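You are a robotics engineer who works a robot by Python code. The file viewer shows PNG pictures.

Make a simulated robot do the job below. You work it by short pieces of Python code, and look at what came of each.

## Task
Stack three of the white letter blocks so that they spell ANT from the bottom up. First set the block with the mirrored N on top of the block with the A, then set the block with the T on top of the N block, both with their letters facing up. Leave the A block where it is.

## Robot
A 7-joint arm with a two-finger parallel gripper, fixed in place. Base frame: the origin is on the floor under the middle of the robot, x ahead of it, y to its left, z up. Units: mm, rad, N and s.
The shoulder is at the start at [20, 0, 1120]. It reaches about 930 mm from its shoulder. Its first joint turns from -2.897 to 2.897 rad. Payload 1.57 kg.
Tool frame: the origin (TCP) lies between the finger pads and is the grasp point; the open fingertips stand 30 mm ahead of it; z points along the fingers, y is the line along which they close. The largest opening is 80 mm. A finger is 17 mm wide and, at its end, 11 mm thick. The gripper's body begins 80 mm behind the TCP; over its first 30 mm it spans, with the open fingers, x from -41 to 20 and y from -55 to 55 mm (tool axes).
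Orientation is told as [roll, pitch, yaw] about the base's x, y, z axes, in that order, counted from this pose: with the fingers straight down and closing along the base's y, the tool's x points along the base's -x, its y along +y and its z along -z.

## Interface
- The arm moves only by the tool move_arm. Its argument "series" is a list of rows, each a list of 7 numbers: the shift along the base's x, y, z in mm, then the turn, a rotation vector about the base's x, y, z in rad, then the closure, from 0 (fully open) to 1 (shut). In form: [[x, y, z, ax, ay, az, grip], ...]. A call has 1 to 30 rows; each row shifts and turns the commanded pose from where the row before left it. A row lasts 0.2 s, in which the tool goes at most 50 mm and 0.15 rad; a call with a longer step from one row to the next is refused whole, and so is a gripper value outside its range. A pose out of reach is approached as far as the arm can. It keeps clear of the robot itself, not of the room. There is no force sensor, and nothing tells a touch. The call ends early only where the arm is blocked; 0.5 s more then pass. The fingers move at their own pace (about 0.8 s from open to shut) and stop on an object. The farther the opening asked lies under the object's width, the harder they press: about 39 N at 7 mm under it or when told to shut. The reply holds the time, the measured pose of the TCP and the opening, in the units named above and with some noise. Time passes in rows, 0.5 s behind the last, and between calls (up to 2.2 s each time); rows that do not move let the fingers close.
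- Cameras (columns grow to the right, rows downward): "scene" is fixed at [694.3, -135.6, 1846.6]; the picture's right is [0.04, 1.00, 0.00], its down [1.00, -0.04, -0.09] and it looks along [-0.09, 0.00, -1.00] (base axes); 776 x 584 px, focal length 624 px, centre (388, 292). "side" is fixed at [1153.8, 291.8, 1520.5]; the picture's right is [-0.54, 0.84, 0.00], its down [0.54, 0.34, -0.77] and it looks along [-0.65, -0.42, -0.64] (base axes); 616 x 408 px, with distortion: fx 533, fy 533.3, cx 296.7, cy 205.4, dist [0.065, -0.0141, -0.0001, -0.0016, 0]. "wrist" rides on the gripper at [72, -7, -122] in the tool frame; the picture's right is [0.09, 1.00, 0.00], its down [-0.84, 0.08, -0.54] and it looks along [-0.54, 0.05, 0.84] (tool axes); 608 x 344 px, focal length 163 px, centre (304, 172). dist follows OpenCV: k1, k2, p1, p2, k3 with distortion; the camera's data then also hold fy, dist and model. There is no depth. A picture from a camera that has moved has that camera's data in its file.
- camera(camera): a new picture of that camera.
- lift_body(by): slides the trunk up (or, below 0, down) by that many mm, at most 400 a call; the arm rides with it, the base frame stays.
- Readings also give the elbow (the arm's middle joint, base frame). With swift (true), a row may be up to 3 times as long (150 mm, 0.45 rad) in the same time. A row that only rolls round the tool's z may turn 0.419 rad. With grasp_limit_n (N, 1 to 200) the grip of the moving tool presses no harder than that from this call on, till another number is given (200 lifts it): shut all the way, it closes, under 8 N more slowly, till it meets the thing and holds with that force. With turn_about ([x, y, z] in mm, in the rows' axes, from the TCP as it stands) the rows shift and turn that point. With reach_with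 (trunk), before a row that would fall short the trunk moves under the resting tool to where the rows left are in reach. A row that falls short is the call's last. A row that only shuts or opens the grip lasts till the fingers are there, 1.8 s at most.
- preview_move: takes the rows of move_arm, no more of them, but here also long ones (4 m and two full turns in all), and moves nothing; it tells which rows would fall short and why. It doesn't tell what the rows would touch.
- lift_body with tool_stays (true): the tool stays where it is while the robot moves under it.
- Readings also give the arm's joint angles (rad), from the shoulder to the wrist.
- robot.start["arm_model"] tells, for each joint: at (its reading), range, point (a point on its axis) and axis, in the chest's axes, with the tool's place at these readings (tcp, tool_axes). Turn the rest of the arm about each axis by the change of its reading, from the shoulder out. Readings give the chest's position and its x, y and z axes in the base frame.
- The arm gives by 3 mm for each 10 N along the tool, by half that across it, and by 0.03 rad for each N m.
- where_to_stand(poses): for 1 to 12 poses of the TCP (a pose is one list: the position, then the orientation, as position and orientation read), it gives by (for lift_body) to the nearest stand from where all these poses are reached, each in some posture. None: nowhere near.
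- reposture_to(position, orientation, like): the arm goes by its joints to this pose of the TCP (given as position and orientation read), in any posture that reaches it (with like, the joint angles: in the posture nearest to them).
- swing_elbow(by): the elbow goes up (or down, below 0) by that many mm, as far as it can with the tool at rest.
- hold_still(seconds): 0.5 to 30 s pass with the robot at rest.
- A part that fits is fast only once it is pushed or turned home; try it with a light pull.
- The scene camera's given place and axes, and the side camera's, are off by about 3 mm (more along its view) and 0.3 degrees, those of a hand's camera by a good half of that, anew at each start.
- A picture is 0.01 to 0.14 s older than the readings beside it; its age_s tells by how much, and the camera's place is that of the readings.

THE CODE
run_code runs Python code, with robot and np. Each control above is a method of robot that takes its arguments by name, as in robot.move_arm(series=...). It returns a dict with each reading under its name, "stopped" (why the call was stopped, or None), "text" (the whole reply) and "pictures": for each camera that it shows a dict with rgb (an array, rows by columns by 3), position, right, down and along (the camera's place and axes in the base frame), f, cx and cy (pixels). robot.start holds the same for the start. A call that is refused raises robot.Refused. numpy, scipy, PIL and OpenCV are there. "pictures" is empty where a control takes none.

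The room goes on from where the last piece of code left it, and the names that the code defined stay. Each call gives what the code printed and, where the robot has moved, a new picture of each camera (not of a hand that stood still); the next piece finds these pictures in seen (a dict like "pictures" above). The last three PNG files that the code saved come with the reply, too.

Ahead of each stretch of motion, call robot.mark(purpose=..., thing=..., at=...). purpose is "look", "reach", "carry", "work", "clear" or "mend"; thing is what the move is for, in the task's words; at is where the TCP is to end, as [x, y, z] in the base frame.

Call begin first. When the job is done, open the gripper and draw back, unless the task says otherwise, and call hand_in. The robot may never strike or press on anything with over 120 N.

Request:
begin()

```text
The code runs in /workdir/runs/start0.
clock: 0.0
position: [324.2, -382.5, 1073.6]
orientation: [0.0, 0.0, -0.001]
width: 79.8
joint angles: [1.03, 0.419, 0.171, 1.674, -0.08, 1.056, -0.833]
elbow: [117.6, -149.8, 1437.2]
trunk travel left (down, up): [-300.0, 180.0]
chest position: [0.1, 0.5, 1119.9]
chest axes: [[1.0, 0.0, 0.0], [0.0, 1.0, 0.0], [0.0, 0.0, 1.0]]
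at 0 s; pictures: scene, wrist, side
```

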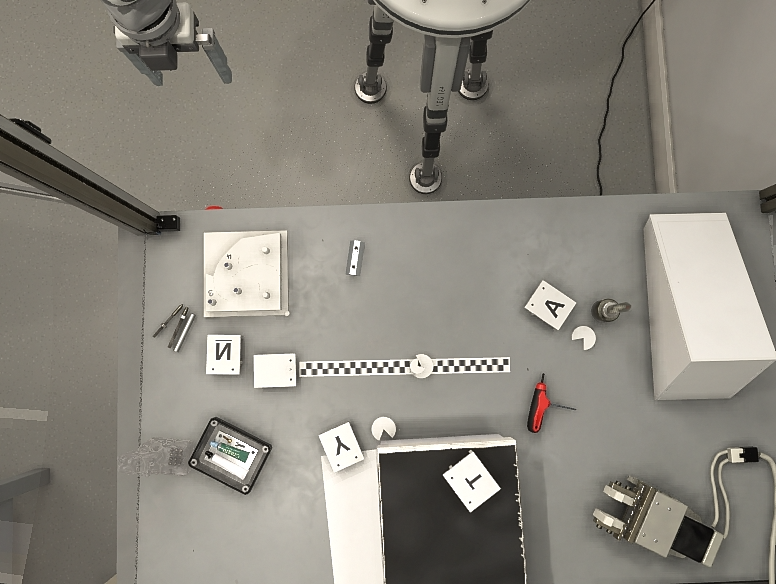

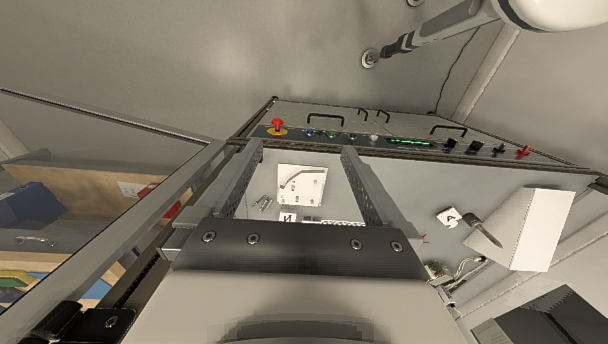

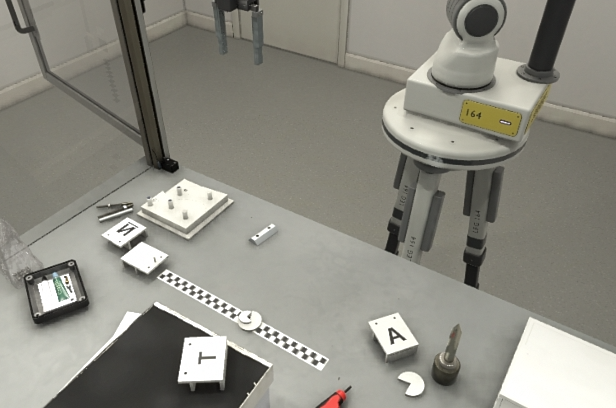

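```python
from PIL import Image
import cv2
s=robot.start
print(s.keys())
for k,v in s.items():
    if k!='pictures': print(k,v)
P=s['pictures']
for k,v in P.items():
    print(k,{a:b for a,b in v.items() if a!='rgb'}, v['rgb'].shape)
def crop(pic,x0,y0,x1,y1,z=8):
    im=Image.fromarray(pic['rgb'][y0:y1,x0:x1]).resize(((x1-x0)*z,(y1-y0)*z),Image.BICUBIC)
    return im
def montage(ims,name):
    W=sum(i.width for i in ims);H=max(i.height for i in ims)
    m=Image.new('RGB',(W,H));x=0
    for i in ims: m.paste(i,(x,0));x+=i.width
    m.save(name)
montage([crop(P['scene'],190,320,310,400,6),crop(P['scene'],510,265,610,365,6)],'a.png')
montage([crop(P['side'],90,205,190,295,7),crop(P['side'],355,300,435,380,7)],'b.png')
montage([crop(P['scene'],430,435,520,525,7),crop(P['side'],160,320,250,408,7)],'c.png')
```

```text
dict_keys(['stopped', 'text', 'clock', 'position', 'orientation', 'width', 'joint angles', 'elbow', 'trunk travel left (down, up)', 'chest position', 'chest axes', 'pictures', 'arm_model'])
stopped None
text clock: 0.0
position: [324.2, -382.5, 1073.6]
orientation: [0.0, 0.0, -0.001]
width: 79.8
joint angles: [1.03, 0.419, 0.171, 1.674, -0.08, 1.056, -0.833]
elbow: [117.6, -149.8, 1437.2]
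trunk travel left (down, up): [-300.0, 180.0]
chest position: [0.1, 0.5, 1119.9]
chest axes: [[1.0, 0.0, 0.0], [0.0, 1.0, 0.0], [0.0, 0.0, 1.0]]
clock 0.0
position [324.2, -382.5, 1073.6]
orientation [0.0, 0.0, -0.001]
width 79.8
joint angles [1.03, 0.419, 0.171, 1.674, -0.08, 1.056, -0.833]
elbow [117.6, -149.8, 1437.2]
trunk travel left (down, up) [-300.0, 180.0]
chest position [0.1, 0.5, 1119.9]
chest axes [[1.0, 0.0, 0.0], [0.0, 1.0, 0.0], [0.0, 0.0, 1.0]]
arm_model {'at': [1.02922, 0.41836, 0.17174, 1.67377, -0.07994, 1.05627, -0.83252], 'range': [[-2.86234, 2.86234], [-1.46608, 2.05949], [-2.56563, 2.56563], [0.03491, 2.56563], [-2.86234, 2.86234], [-2.00713, 2.00713], [-3.00197, 3.00197]], 'point': [[20.0, 0.0, -140.0], [20.0, 0.0, 0.0], [42.6, -37.6, 98.7], [116.3, -148.7, 315.3], [189.3, -233.0, 291.4], [324.7, -381.9, 177.7], [324.7, -381.9, 107.7]], 'axis': [[0.0, 0.0, -1.0], [0.8569, 0.5155, 0.0], [0.2094, -0.3481, 0.9138], [0.7637, 0.6418, 0.0694], [0.5859, -0.6439, -0.492], [0.7396, 0.673, -0.0001], [-0.0001, -0.0001, -1.0]], 'slides': [False, False, False, False, False, False, False], 'tcp': [324.7, -381.9, -47.3], 'tool_axes': [[-1.0, 0.0, 0.0001], [0.0, 1.0, -0.0001], [-0.0001, -0.0001, -1.0]]}
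scene {'position': array([ 694.3, -135.6, 1846.6]), 'right': array([0.0372, 0.9993, 0.    ]), 'down': array([ 0.9954, -0.0371, -0.0885]), 'along': array([-0.0884,  0.0033, -0.9961]), 'f': 624.0, 'cx': 388.0, 'cy': 292.0, 'age_s': 0.074} (584, 776, 3)
wrist {'position': array([ 251. , -389.3, 1195.4]), 'right': array([-9.330e-02,  9.957e-01,  5.000e-04]), 'down': array([0.8368, 0.0782, 0.5418]), 'along': array([ 0.5394,  0.051 , -0.8404]), 'f': 163.1, 'cx': 304.0, 'cy': 172.0, 'age_s': 0.029} (344, 608, 3)
side {'position': array([1153.8,  291.8, 1520.5]), 'right': array([-0.5415,  0.8407,  0.    ]), 'down': array([ 0.535 ,  0.3446, -0.7714]), 'along': array([-0.6485, -0.4177, -0.6363]), 'f': 533.0, 'cx': 296.7, 'cy': 205.4, 'fy': 533.3, 'dist': array([ 0.065 , -0.0141, -0.0001, -0.0016,  0.    ]), 'model': 'radial', 'age_s': 0.127} (408, 616, 3)
at 0 s; pictures: a.png, b.png, c.png
```

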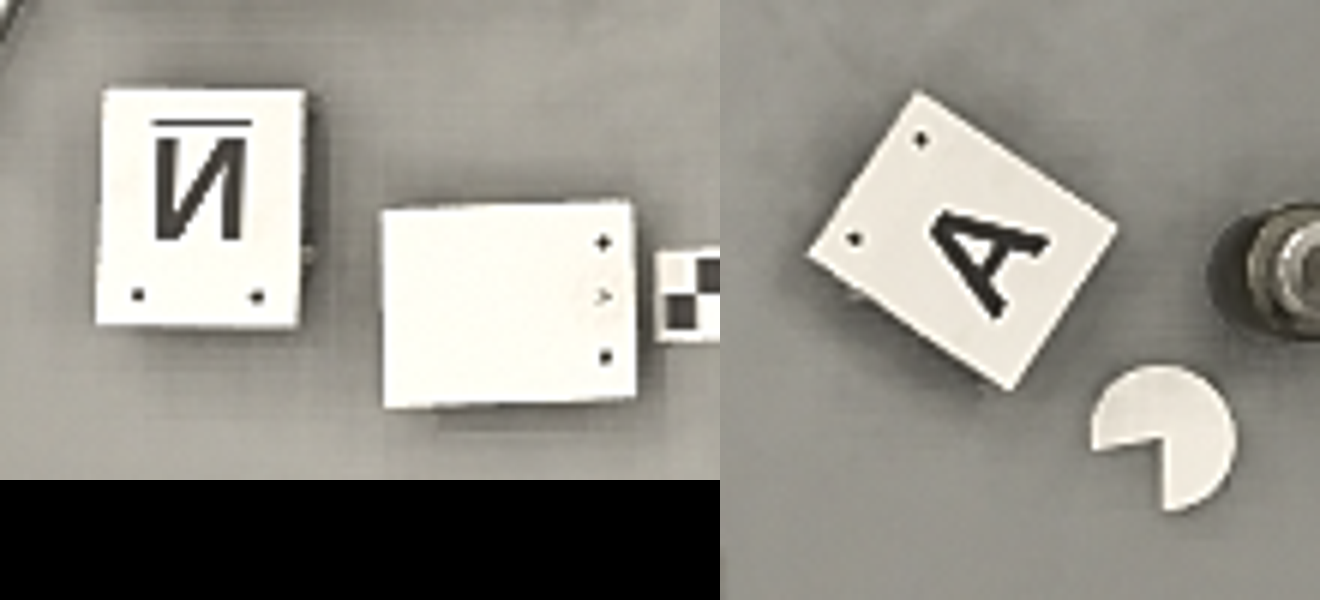

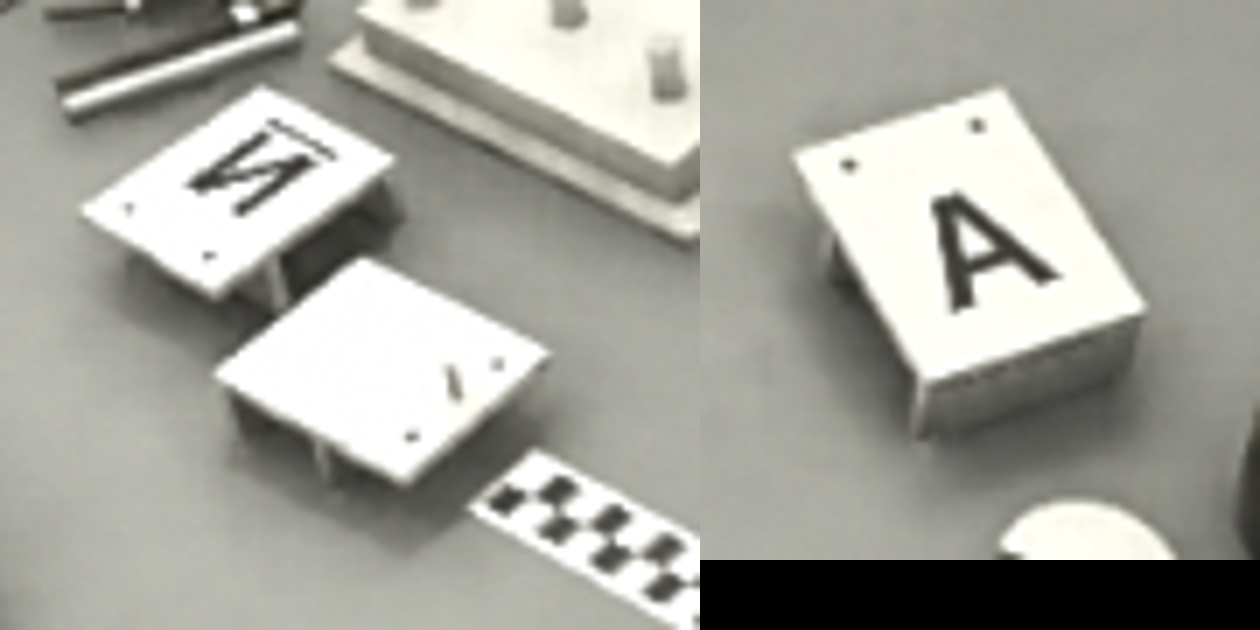

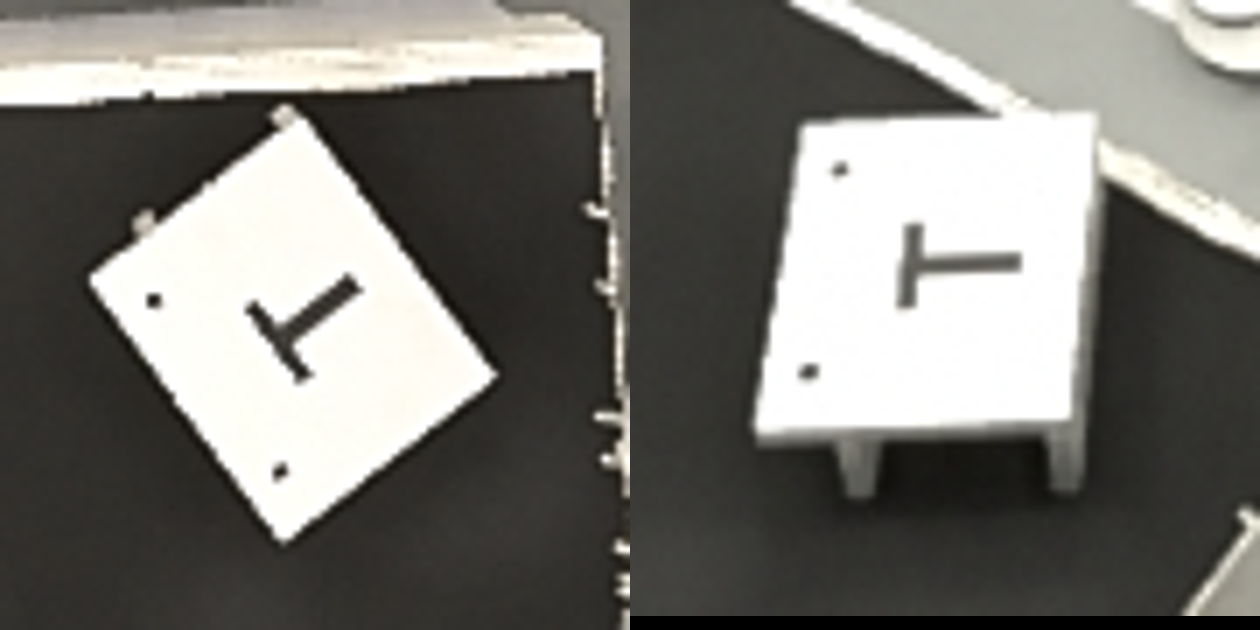

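```python
def ray(pic,u,v):
    if 'dist' in pic:
        K=np.array([[pic['f'],0,pic['cx']],[0,pic['fy'],pic['cy']],[0,0,1.]])
        x,y=cv2.undistortPoints(np.array([[[u,v]]],float),K,np.array(pic['dist']))[0,0]
    else:
        x=(u-pic['cx'])/pic['f'];y=(v-pic['cy'])/pic['f']
    d=pic['along']+x*pic['right']+y*pic['down']
    return np.array(pic['position'],float),d/np.linalg.norm(d)
def proj(pic,p):
    d=np.array(p,float)-pic['position']
    x,y,z=d@pic['right'],d@pic['down'],d@pic['along']
    x/=z;y/=z
    if 'dist' in pic:
        k1,k2,p1,p2,k3=pic['dist'];r2=x*x+y*y
        f=1+k1*r2+k2*r2**2+k3*r2**3
        x,y=x*f+2*p1*x*y+p2*(r2+2*x*x),y*f+p1*(r2+2*y*y)+2*p2*x*y
        return np.array([pic['cx']+pic['f']*x,pic['cy']+pic['fy']*y])
    return np.array([pic['cx']+pic['f']*x,pic['cy']+pic['f']*y])
def tri(rs):
    A=np.zeros((3,3));b=np.zeros(3)
    for o,d in rs:
        M=np.eye(3)-np.outer(d,d);A+=M;b+=M@o
    p=np.linalg.solve(A,b)
    return p,[np.linalg.norm(np.cross(p-o,d)) for o,d in rs]
def onz(pic,u,v,z):
    o,d=ray(pic,u,v);return o+d*(z-o[2])/d[2]
def c2(x0,y0,z,X,Y,off=0): return (x0+(X-off)/z-0.5,y0+Y/z-0.5)
sc,sd=P['scene'],P['side']
pts={
'N':[(c2(190,320,6,103,88),c2(90,205,7,262,85)),(c2(190,320,6,306,90),c2(90,205,7,397,157)),(c2(190,320,6,299,328),c2(90,205,7,212,295)),(c2(190,320,6,96,325),c2(90,205,7,79,209)),(c2(190,320,6,138,295),c2(90,205,7,129,208)),(c2(190,320,6,257,297),c2(90,205,7,208,257))],
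'A':[(c2(510,265,6,918,90,720),c2(355,300,7,1001,87,700)),(c2(510,265,6,1119,228,720),c2(355,300,7,1147,308,700)),(c2(510,265,6,1011,392,720),c2(355,300,7,924,381,700)),(c2(510,265,6,806,254,720),c2(355,300,7,791,155,700)),(c2(510,265,6,921,139,720),c2(355,300,7,977,125,700)),(c2(510,265,6,854,238,720),c2(355,300,7,849,164,700))],
'T':[(c2(430,435,7,87,279),c2(160,320,7,802,125,630)),(c2(430,435,7,301,116),c2(160,320,7,1098,113,630)),(c2(430,435,7,499,375),c2(160,320,7,1072,415,630)),(c2(430,435,7,283,546),c2(160,320,7,755,429,630)),(c2(430,435,7,154,300),c2(160,320,7,840,169,630)),(c2(430,435,7,280,471),c2(160,320,7,809,372,630))],
}
for k,v in pts.items():
    print(k)
    q=[]
    for a,b in v:
        p,e=tri([ray(sc,*a),ray(sd,*b)]);q.append(p)
        print(p.round(1),np.round(e,1))
    q=np.array(q)
    print('sides',[np.linalg.norm(q[i]-q[(i+1)%4]).round(1) for i in range(4)],'ctr',q[:4].mean(0).round(1))
montage([crop(sc,290,345,400,390,6),crop(sc,460,345,530,390,6)],'a.png')
montage([crop(sd,145,260,215,310,8),crop(sd,280,330,340,380,8)],'b.png')
crop(P['wrist'],230,130,480,260,5).save('c.png')
```

```text
N
[ 660.1 -428.4  827.5] [2.4 2.4]
[ 662.8 -373.1  828.9] [2.3 2.3]
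[ 726.8 -376.6  826.5] [2.3 2.3]
[ 723.6 -430.7  828.2] [2.7 2.7]
[ 716.2 -419.3  828.4] [2.5 2.5]
[ 718.  -387.4  827.7] [2.4 2.4]
sides [np.float64(55.5), np.float64(64.2), np.float64(54.2), np.float64(63.6)] ctr [ 693.3 -402.2  827.8]
A
[591.7 123.4 829.4] [2.1 2.1]
[631.5 175.8 830.4] [2.2 2.2]
[675.1 143.2 830.5] [1.8 1.8]
[635.2  90.7 828.1] [2.3 2.3]
[605.2 123.4 829.7] [2.1 2.1]
[631.5 103.6 829.8] [2.2 2.2]
sides [np.float64(65.8), np.float64(54.4), np.float64(66.0), np.float64(54.4)] ctr [633.4 133.3 829.6]
T
[874.1 -64.6 945.3] [2.2 2.2]
[843.3 -19.7 946.1] [2.3 2.3]
[895.6  17.1 948.1] [2.1 2.1]
[926.9 -27.5 947.9] [2.8 2.8]
[878.5 -51.3 946.7] [2.3 2.3]
[912.9 -27.6 946.7] [2.3 2.3]
sides [np.float64(54.4), np.float64(64.0), np.float64(54.5), np.float64(64.5)] ctr [885.  -23.7 946.8]
at 0 s; pictures: a.png, b.png, c.png
```

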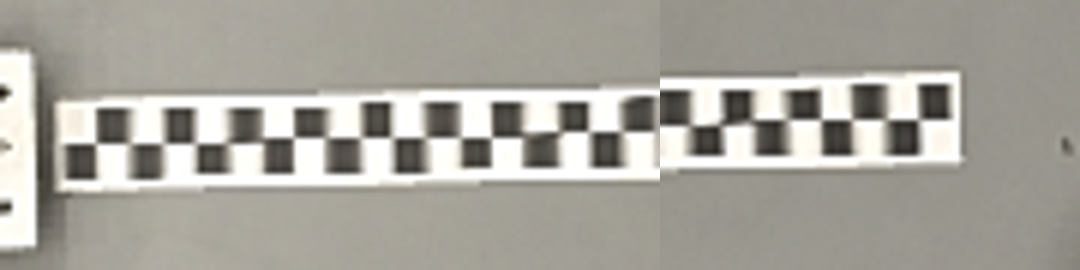

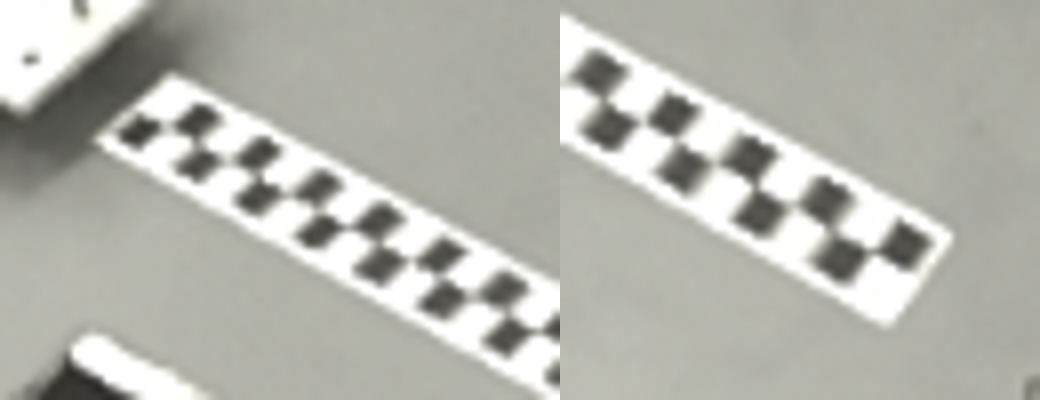

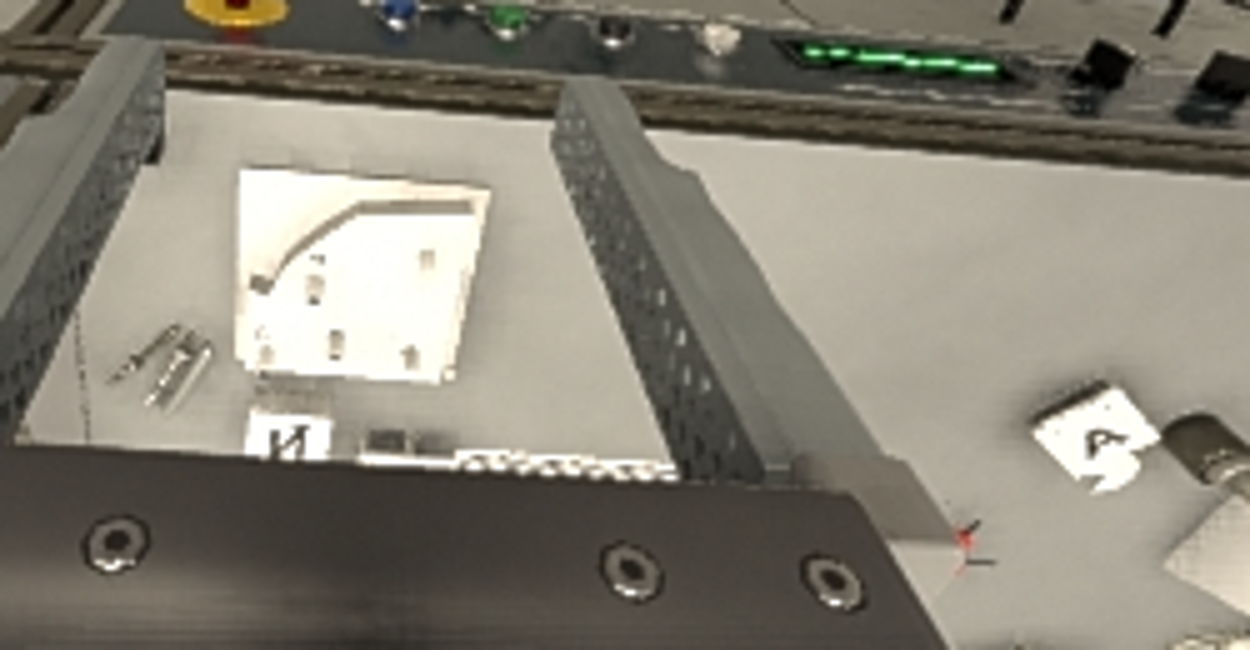

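```python
def avgpic(cam,n=8):
    ps=[robot.camera(camera=cam)['pictures'][cam] for _ in range(n)]
    q=dict(ps[-1]);q['rgb']=np.mean([p['rgb'].astype(float) for p in ps],0).round().astype(np.uint8)
    return q
sc=avgpic('scene');sd=avgpic('side');wr0=avgpic('wrist',4)
sc0,sd0=sc,sd
for a,b in [(c2(290,345,6,55,100),c2(145,260,8,170,71)),(c2(290,345,6,57,192),c2(145,260,8,94,137)),(c2(460,345,6,960,71,660),c2(280,330,8,954,236,560)),(c2(460,345,6,963,162,660),c2(280,330,8,888,329,560))]:
    p,e=tri([ray(sc,*a),ray(sd,*b)]);print('strip',p.round(1),np.round(e,1))
for a,b in [((380,712),(0,0))][:0]: pass
crop(sc,500,180,776,440,4).save('a.png')
crop(sd,340,280,616,408,4).save('b.png')
montage([crop(sd,170,325,240,400,10),crop(sd,95,210,180,290,9)],'c.png')
```

```text
strip [ 709.7 -282.7  806. ] [2.4 2.4]
strip [ 734.6 -282.4  806.8] [2.8 2.8]
strip [715.4  66.7 806.2] [1.8 1.8]
strip [740.2  66.3 806.4] [2. 2.]
at 0 s; pictures: a.png, b.png, c.png
```

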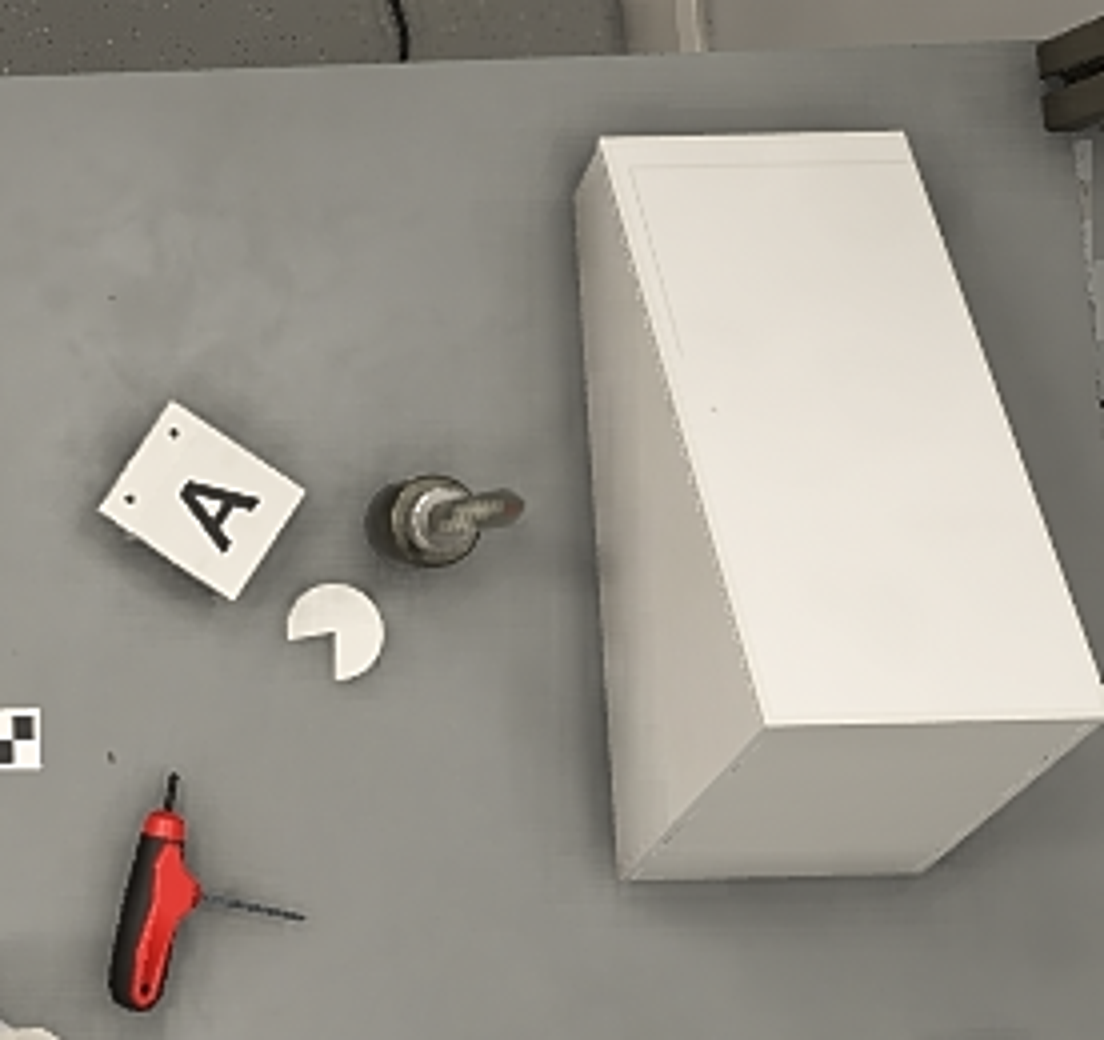

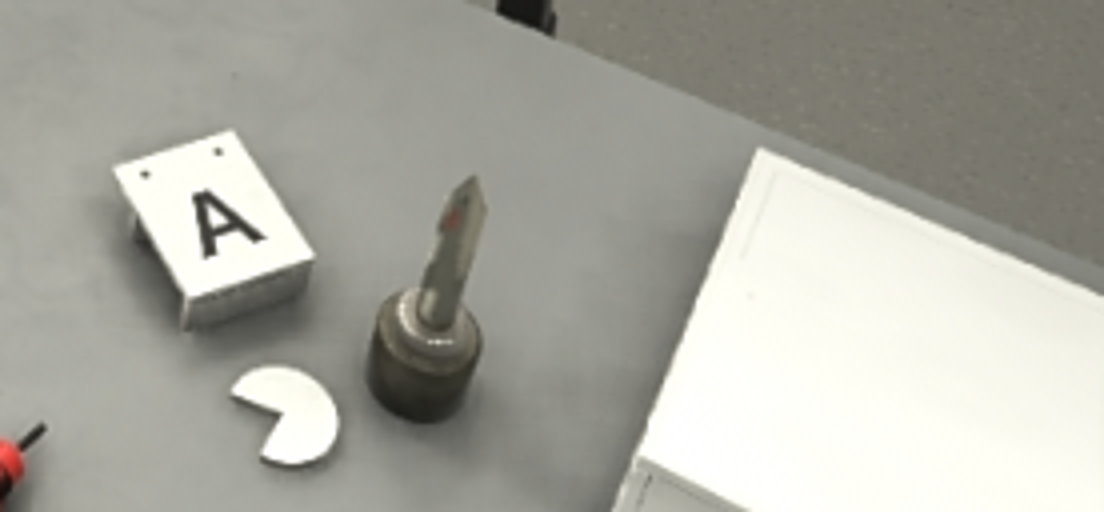

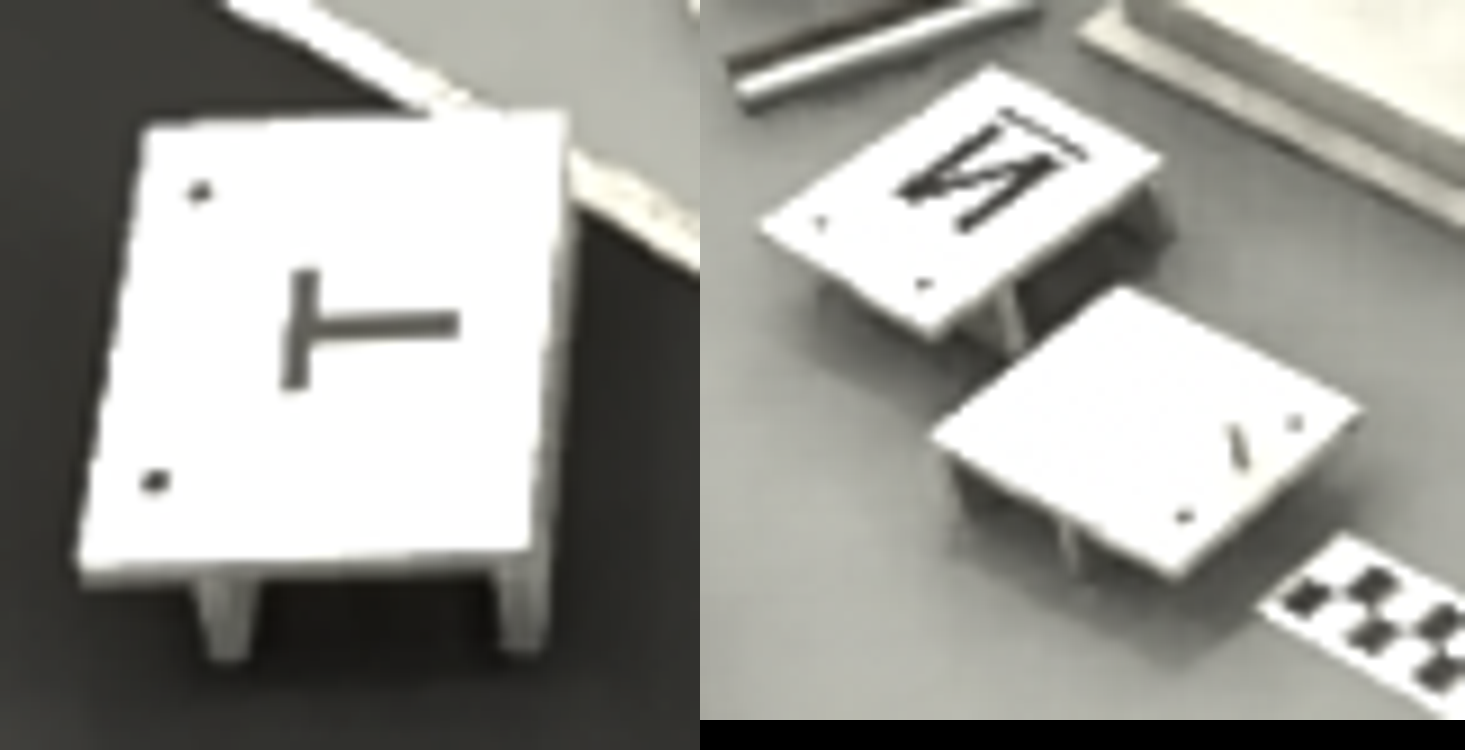

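```python
def T2(a,b,name):
    p,e=tri([ray(sc,*a),ray(sd,*b)]);print(name,p.round(1),np.round(e,1));return p
T2(c2(500,180,4,521,500),c2(340,280,4,474,175),'tool tip')
T2(c2(500,180,4,602,138),c2(340,280,4,760,148),'box corner near')
T2(c2(500,180,4,765,722),c2(340,280,4,638,460),'box corner far')
for uv in [(575,195),(620,880),(920,873)]: print('box base',onz(sc,*c2(500,180,4,*uv),806).round(1))
T2((379,445),(156,303),'black box corner -y')
T2((515,439),(273,366),'black box corner +y')
for uv in [(254,355),(296,353),(296,386),(254,388)]: print('blank',onz(sc,*uv,828).round(1))
for uv in [(204,232),(288,230),(288,316),(205,318)]: print('pegboard',onz(sc,*uv,812).round(1))
for uv in [(193,314),(176,351),(186,307),(182,305),(154,335)]: print('pens',onz(sc,*uv,810).round(1))
for uv in [(156,218),(158,234),(180,216),(180,230)]: print('post',onz(sc,*uv,810).round(1))
for uv in [(150,168),(164,168),(178,166)]: print('post sd',onz(sd,*uv,806).round(1))
# T legs in block coordinates: intersect side-camera rays with the vertical plane of the near long edge
c0=np.array([926.9,-27.5,947.9]);c1=np.array([895.6,17.1,948.1])
print('T edges',)
tp=[onz(sd,*c2(170,325,10,*uv),947.5) for uv in [(77,565),(530,548),(570,110),(143,128)]]
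print(np.round(tp,1),[np.linalg.norm(tp[i]-tp[(i+1)%4]).round(1) for i in range(4)])
e=(tp[1]-tp[0]);e/=np.linalg.norm(e);n=np.cross(e,[0,0,1])
for uv in [(80,588),(195,587),(258,585),(208,662),(248,660),(492,575),(502,655),(545,652)]:
    o,d=ray(sd,*c2(170,325,10,*uv));p=o+d*((tp[0]-o)@n)/(d@n);print(uv,((p-tp[0])@e).round(1),(p[2]-947.5).round(1))
crop(sc,60,0,300,260,4).save('a.png')
crop(sd,100,0,340,200,4).save('b.png')
```

```text
tool tip [643.8 224.8 927.2] [1.4 1.4]
box corner near [491.3 304.3 836.9] [1.7 1.7]
box corner far [728.2 302.2 939.1] [1. 1.]
box base [509.9 302.8 806. ]
box base [796.1 300.3 806. ]
box base [797.9 424.2 806. ]
black box corner -y [ 836.  -154.2  918.2] [0.3 0.3]
black box corner +y [833.1  46.5 919.1] [2.1 2.1]
blank [ 698.5 -353.5  828. ]
blank [ 697.8 -285.3  828. ]
blank [ 750.9 -286.6  828. ]
blank [ 751.5 -354.5  828. ]
pegboard [ 489.9 -437.1  812. ]
pegboard [ 491.8 -296.1  812. ]
pegboard [ 636.3 -299.4  812. ]
pegboard [ 634.5 -437.1  812. ]
pens [ 626.9 -457.5  810. ]
pens [ 687.2 -486.2  810. ]
pens [ 614.8 -469.   810. ]
pens [ 611.3 -475.7  810. ]
pens [ 659.4 -522.4  810. ]
post [ 462.6 -518.3  810. ]
post [ 490.1 -515.   810. ]
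post [ 460.7 -477.8  810. ]
post [ 484.6 -478.   810. ]
post sd [ 494.3 -532.   806. ]
post sd [ 477.  -505.4  806. ]
post sd [ 453.8 -484.2  806. ]
T edges
[[925.2 -25.6 947.5]
 [894.5  18.7 947.5]
 [842.2 -17.2 947.5]
 [873.9 -61.9 947.5]] [np.float64(53.9), np.float64(63.5), np.float64(54.8), np.float64(62.9)]
(80, 588) -0.3 -4.8
(195, 587) 13.3 -5.6
(258, 585) 20.8 -5.7
(208, 662) 12.9 -21.7
(248, 660) 17.8 -21.6
(492, 575) 48.9 -5.4
(502, 655) 48.6 -22.6
(545, 652) 53.9 -22.3
at 0 s; pictures: a.png, b.png
```

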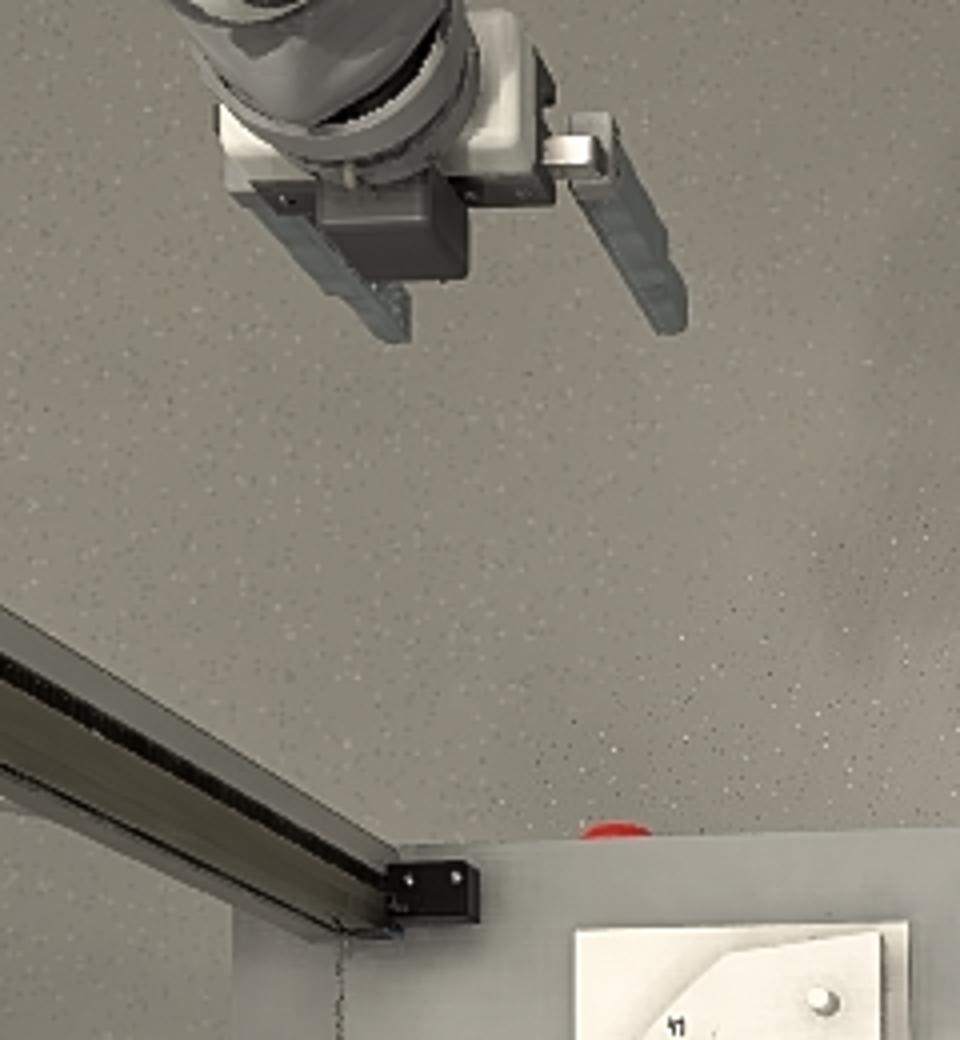

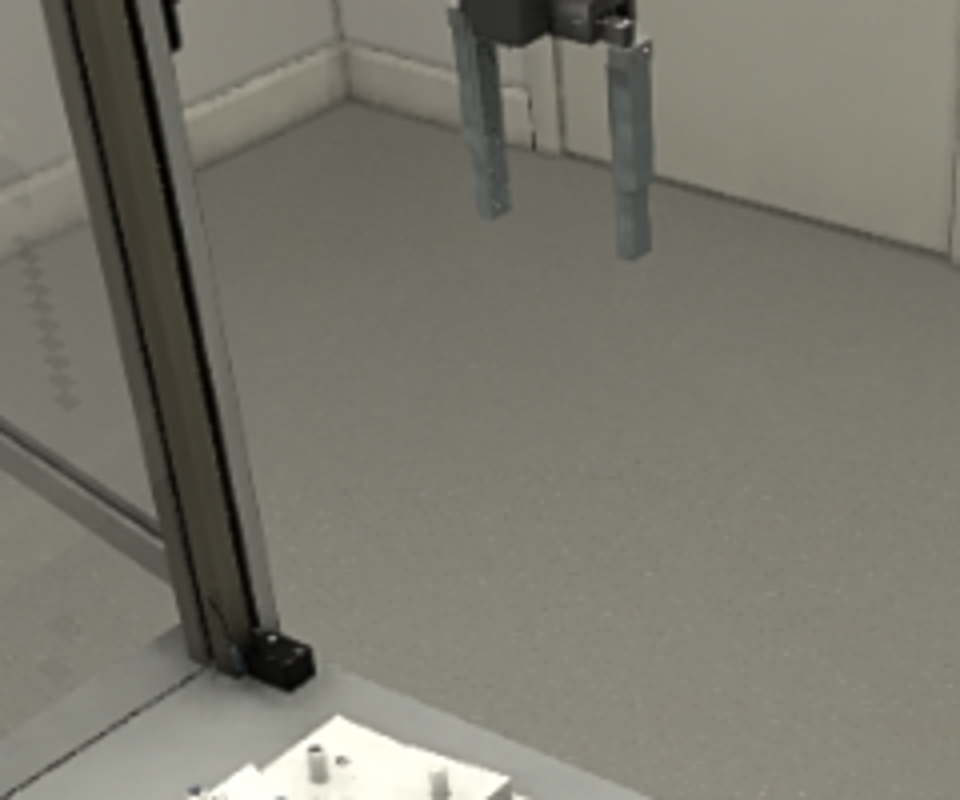

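```python
from scipy.spatial.transform import Rotation as Rot
R0=np.diag([-1.,1,-1])
def Rrpy(o): return Rot.from_euler('xyz',o).as_matrix()@R0
def Rtool(az,tilt): return Rrpy([0,-np.radians(tilt),np.radians(az)])
def rpy(R): return Rot.from_matrix(R@R0).as_euler('xyz')
def uv_(a): return np.array([np.cos(np.radians(a)),np.sin(np.radians(a)),0])
def longrows(p,R,wps):
    rows=[]
    for q,Q in wps:
        rows.append([*(q-p),*Rot.from_matrix(Q@R.T).as_rotvec(),0.0]);p,R=q,Q
    return [[float(x) for x in r] for r in rows]
p0=np.array(s['position']);Rs=Rrpy(s['orientation'])
Nc=np.array([693.3,-402.2,828.5]);Ac=np.array([633.4,133.3,829.]);Tc=np.array([885,-23.7,947.])
def grasp(c,az,tilt,sc_,tip):
    # finger centre line crosses the plate's mid plane at sc_ along az, 'tip' mm short of the fingertip
    R=Rtool(az,tilt);x=c+uv_(az)*sc_-[0,0,2.5]
    return x-R[:,2]*(30-tip),R
for tN in (30,35,40):
    g,R=grasp(Nc,-2.9,tN,-6,12)
    w=g-225*R[:,2];print(tN,g.round(1),w.round(),np.linalg.norm(w-[20,0,1120]).round(1))
    print(robot.preview_move(series=longrows(p0,Rs,[(g-70*R[:,2],R),(g,R)]))['text'])
for tT in (66,70,74,78):
    g,R=grasp(Tc,35.2,tT,-8,15)
    w=g-225*R[:,2];print(tT,g.round(1),w.round(),np.linalg.norm(w-[20,0,1120]).round(1),np.linalg.norm((w-[20,0,1120])[:2]).round(1))
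    print(robot.preview_move(series=longrows(p0,Rs,[(g-70*R[:,2],R),(g,R),(g+[0,0,30],R)]))['text'])
```

```text
30 [ 678.3 -401.4  841.6] [ 566. -396. 1036.] 679.5
every row is in reach
35 [ 677.  -401.4  840.7] [ 548. -395. 1025.] 666.2
every row is in reach
40 [ 675.8 -401.3  839.8] [ 531. -394. 1012.] 654.4
every row is in reach
66 [867.3 -36.2 950.6] [ 699. -155. 1042.] 701.0 696.7
every row is in reach
70 [866.9 -36.4 949.6] [ 694. -158. 1027.] 698.8 692.5
every row is in reach
74 [866.7 -36.6 948.6] [ 690. -161. 1011.] 697.7 689.1
every row is in reach
78 [866.5 -36.8 947.6] [ 687. -164.  994.] 697.8 686.4
every row is in reach
at 0 s; pictures: scene, wrist, side
```

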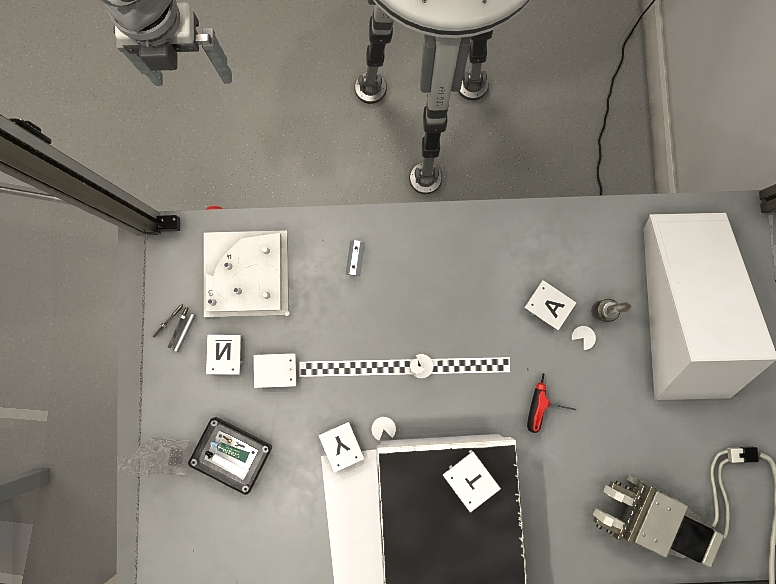

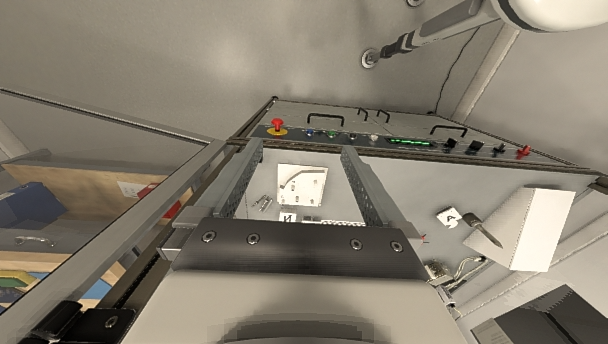

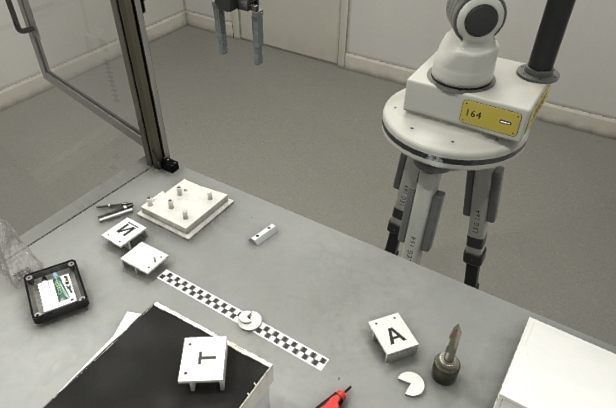

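```python
from PIL import ImageDraw
def overlay(pic,segs,box,z=8,pts=()):
    x0,y0,x1,y1=box
    im=crop(pic,x0,y0,x1,y1,z);d=ImageDraw.Draw(im)
    f=lambda p:tuple((proj(pic,p)+0.5-[x0,y0])*z)
    for a,b,*c in segs: d.line([f(a),f(b)],fill=c[0] if c else (255,0,0),width=1)
    for p in pts:
        x,y=f(p);d.ellipse([x-2,y-2,x+2,y+2],outline=(0,255,0))
    return im
def fingersegs(p,R,w):
    S=[]
    for sg in (-1,1):
        c=[np.array([x,sg*(w/2+y),30.]) for x,y in [(-8.5,0),(8.5,0),(8.5,11),(-8.5,11)]]
        for i in range(4):
            S.append((p+R@c[i],p+R@c[(i+1)%4]))
            S.append((p+R@c[i],p+R@(c[i]-[0,0,30])))
    return S
fs=fingersegs(p0,Rs,79.8)
overlay(sc,fs,(130,40,245,95),10).save('a.png')
overlay(sd,fs,(205,20,280,75),12).save('b.png')
overlay(wr0,fs,(220,125,390,200),7).save('c.png')
```

```text
at 0 s; pictures: a.png, b.png, c.png
```

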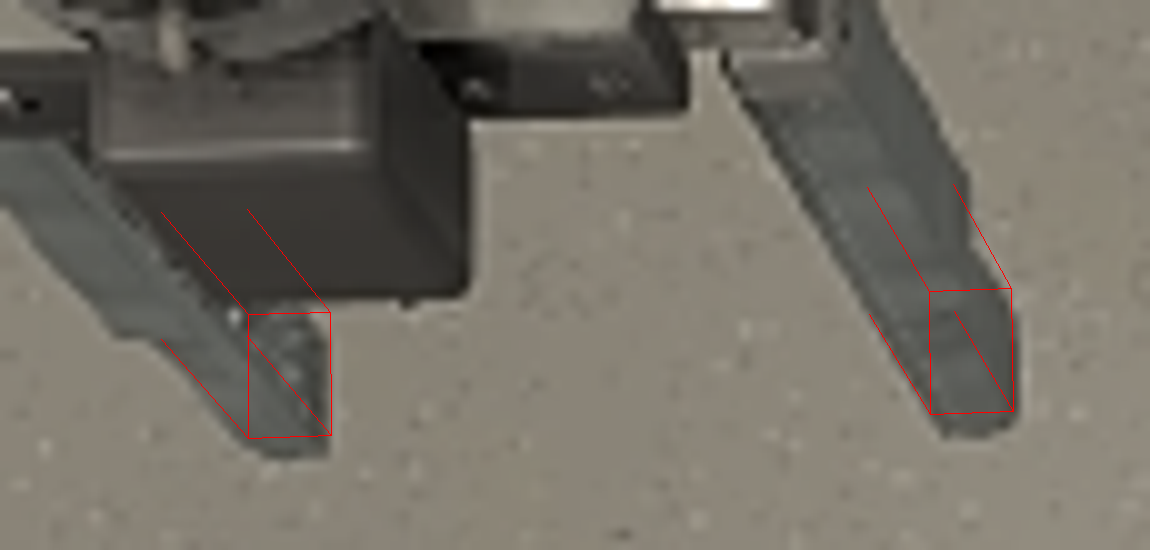

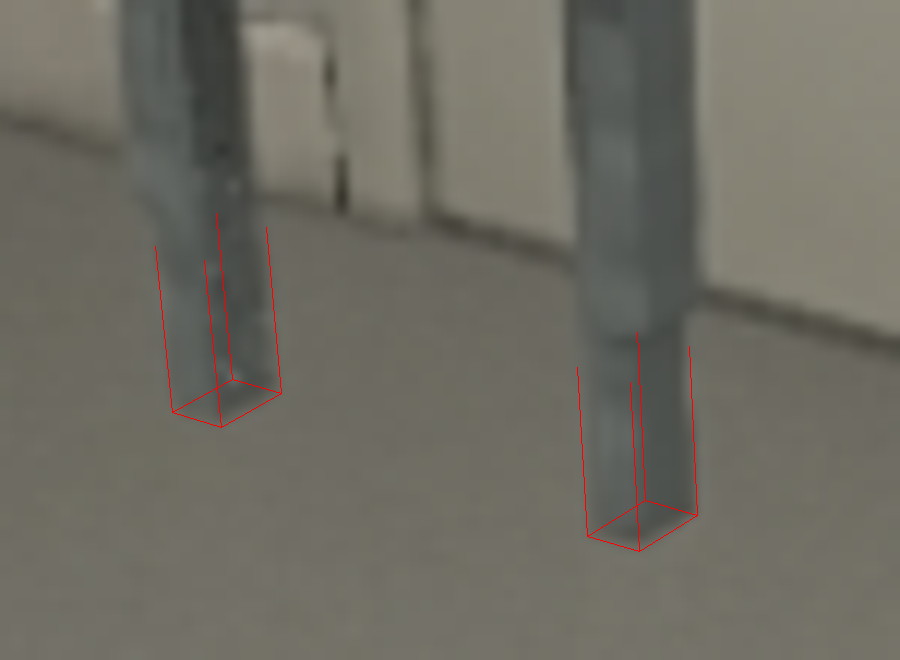

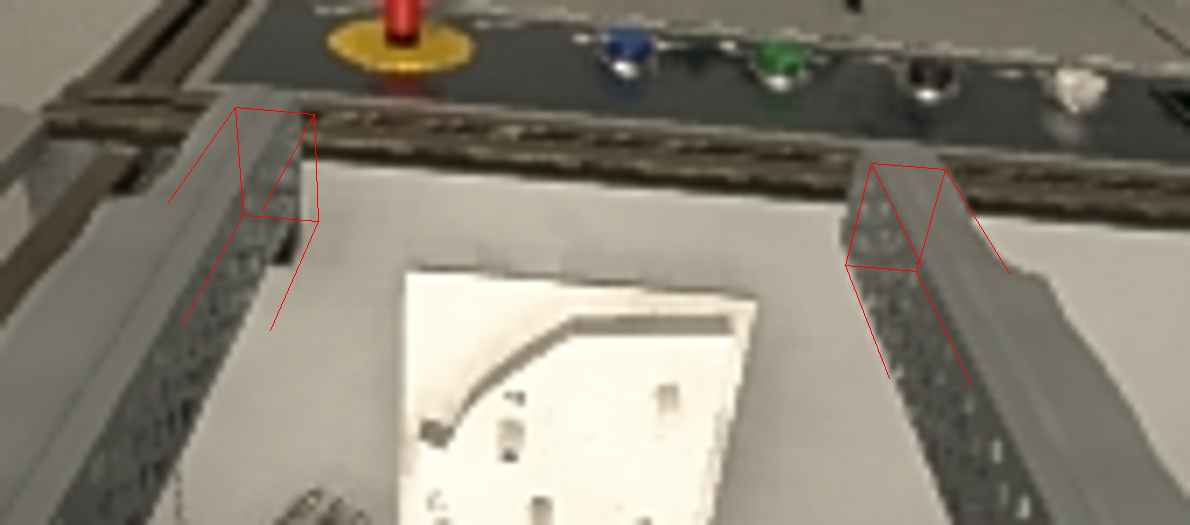

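```python
cmd={'p':p0.copy(),'R':Rtool(0,0),'g':0.0}
def bez(P_,t):
    P_=[np.array(x,float) for x in P_]
    while len(P_)>1: P_=[(1-t)*a+t*b for a,b in zip(P_[:-1],P_[1:])]
    return P_[0]
def plan(ctrl,R1,g1=None,vmax=42,wmax=0.12,rot=(0,1),gr=(0,1),nmin=3,Rfun=None):
    pa,Ra,ga=cmd['p'],cmd['R'],cmd['g']
    if g1 is None: g1=ga
    rv=Rot.from_matrix(R1@Ra.T).as_rotvec()
    ts=np.linspace(0,1,401);C=np.array([bez([pa]+list(ctrl),t) for t in ts])
    L=np.r_[0,np.cumsum(np.linalg.norm(np.diff(C,axis=0),axis=1))]
    fr=lambda u,ab:np.clip((u-ab[0])/(ab[1]-ab[0]),0,1)
    for n in range(nmin,61):
        k=np.arange(n)+0.5;m=min(3,n/2)
        w=np.minimum(1,np.minimum(k,n-k)/m);u=np.cumsum(w)/w.sum()
        ps=[np.array([np.interp(x*L[-1],L,C[:,j]) for j in range(3)]) for x in u]
        Rs_=[Rfun(fr(x,rot)) if Rfun else Rot.from_rotvec(rv*fr(x,rot)).as_matrix()@Ra for x in u]
        rows=[];p,R=pa,Ra
        for q,Q,x in zip(ps,Rs_,u):
            rows.append([*(q-p),*Rot.from_matrix(Q@R.T).as_rotvec(),ga+(g1-ga)*fr(x,gr)]);p,R=q,Q
        a=np.array(rows)
        if np.linalg.norm(a[:,:3],axis=1).max()<=vmax and np.linalg.norm(a[:,3:6],axis=1).max()<=wmax: break
    return a,ps,Rs_
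def go(a,**kw):
    a=np.array(a,float)
    r=robot.move_arm(series=a.tolist(),**kw)
    for row in a:
        cmd['p']=cmd['p']+row[:3];cmd['R']=Rot.from_rotvec(row[3:6]).as_matrix()@cmd['R'];cmd['g']=row[6]
    print(r['text']);print('cmd',cmd['p'].round(1),rpy(cmd['R']).round(3),'stopped',r['stopped'])
    return r
azN=-2.9
gN,RN=grasp(Nc,azN,35,-7,12)
pre=gN-55*RN[:,2]
a,ps,_=plan([pre-130*RN[:,2],pre],RN,g1=1-66/80,rot=(0,0.9),gr=(0.2,0.7))
print(len(a),np.round(ps))
print(robot.preview_move(series=a.tolist())['text'])
robot.mark(purpose='reach',thing='block with the mirrored N',at=gN.round(1).tolist())
r=go(a)
```

```text
12 [[ 331. -383. 1071.]
 [ 351. -384. 1065.]
 [ 383. -386. 1053.]
 [ 422. -388. 1037.]
 [ 461. -390. 1021.]
 [ 498. -392. 1002.]
 [ 535. -394.  981.]
 [ 570. -396.  958.]
 [ 602. -398.  932.]
 [ 627. -399.  908.]
 [ 640. -400.  891.]
 [ 644. -400.  886.]]
every row is in reach
clock: 3.0
position: [644.5, -398.1, 885.1]
orientation: [-0.001, -0.609, -0.052]
width: 66.1
joint angles: [0.85, 1.154, 0.363, 1.089, 0.138, 0.45, -0.836]
elbow: [257.2, -248.4, 1236.0]
joints allow a turn about the tool's z of: [4.363, -2.793]
trunk travel left (down, up): [-300.0, 180.0]
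chest position: [0.1, 0.5, 1119.9]
chest axes: [[1.0, 0.0, 0.0], [0.0, 1.0, 0.0], [0.0, 0.0, 1.0]]
cmd [ 644.5 -399.7  885.8] [-0.    -0.611 -0.051] stopped None
at 3 s; pictures: scene, wrist, side
```

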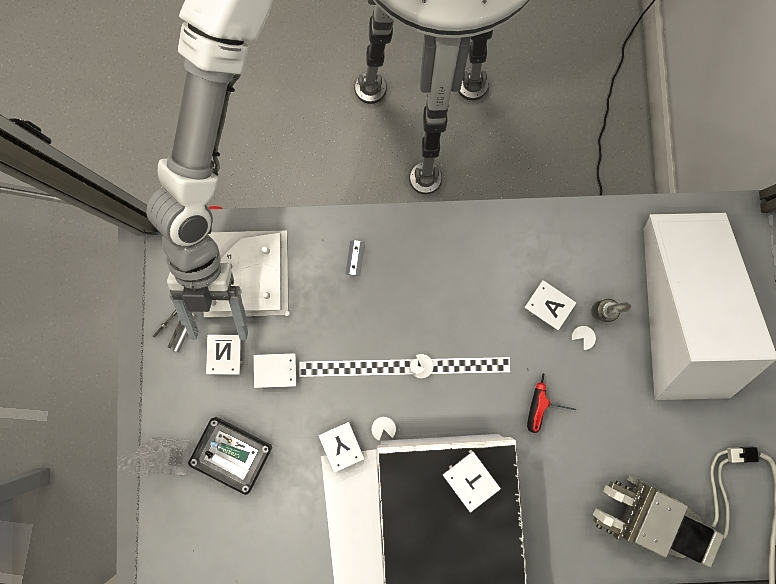

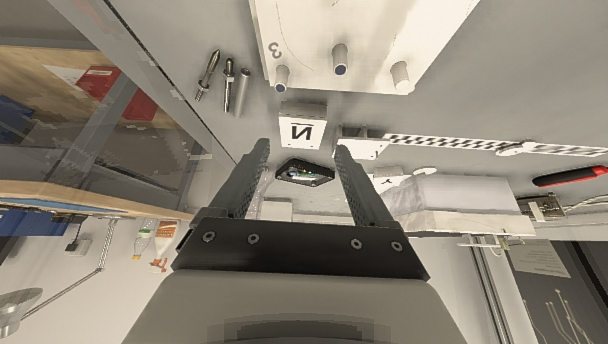

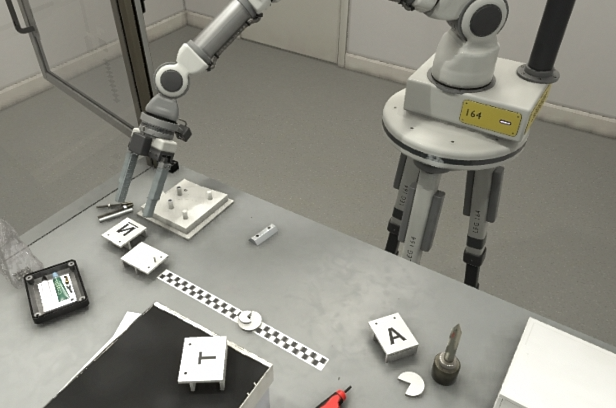

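```python
def state(n=8):
    rs=[robot.camera(camera='wrist') for _ in range(n)]
    pic=dict(rs[-1]['pictures']['wrist'])
    pic['rgb']=np.mean([x['pictures']['wrist']['rgb'].astype(float) for x in rs],0).round().astype(np.uint8)
    for k in ('position','right','down','along'): pic[k]=np.mean([x['pictures']['wrist'][k] for x in rs],0)
    return pic,rs
wr1,rs=state()
print(rs[0].keys());print(rs[0]['text'])
print([x['pictures']['wrist']['position'] for x in rs])
sc1=avgpic('scene');sd1=avgpic('side')
p1=np.array(r['position']);R1=Rrpy(r['orientation'])
fs=fingersegs(p1,R1,66.1)
def plate(c,az,L,W):
    u=uv_(az);v=uv_(az+90)
    q=[c+u*a*L/2+v*b*W/2 for a,b in [(-1,-1),(-1,1),(1,1),(1,-1)]]
    return [(q[i],q[(i+1)%4],(0,200,0)) for i in range(4)]
ns=plate(Nc,azN,64.5,54.5)
overlay(wr1,fs+ns,(240,85,400,185),8).save('a.png')
overlay(sc1,fs+ns,(160,270,300,395),8).save('b.png')
overlay(sd1,fs+ns,(90,90,230,280),6).save('c.png')
```

```text
dict_keys(['stopped', 'text', 'taken', 'pictures'])
taken
[array([ 516.2, -397.8,  942.2]), array([ 516.2, -397.8,  942.2]), array([ 516.2, -397.8,  942.2]), array([ 516.2, -397.8,  942.2]), array([ 516.2, -397.8,  942.2]), array([ 516.2, -397.8,  942.2]), array([ 516.2, -397.8,  942.2]), array([ 516.2, -397.8,  942.2])]
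at 3 s; pictures: a.png, b.png, c.png
```

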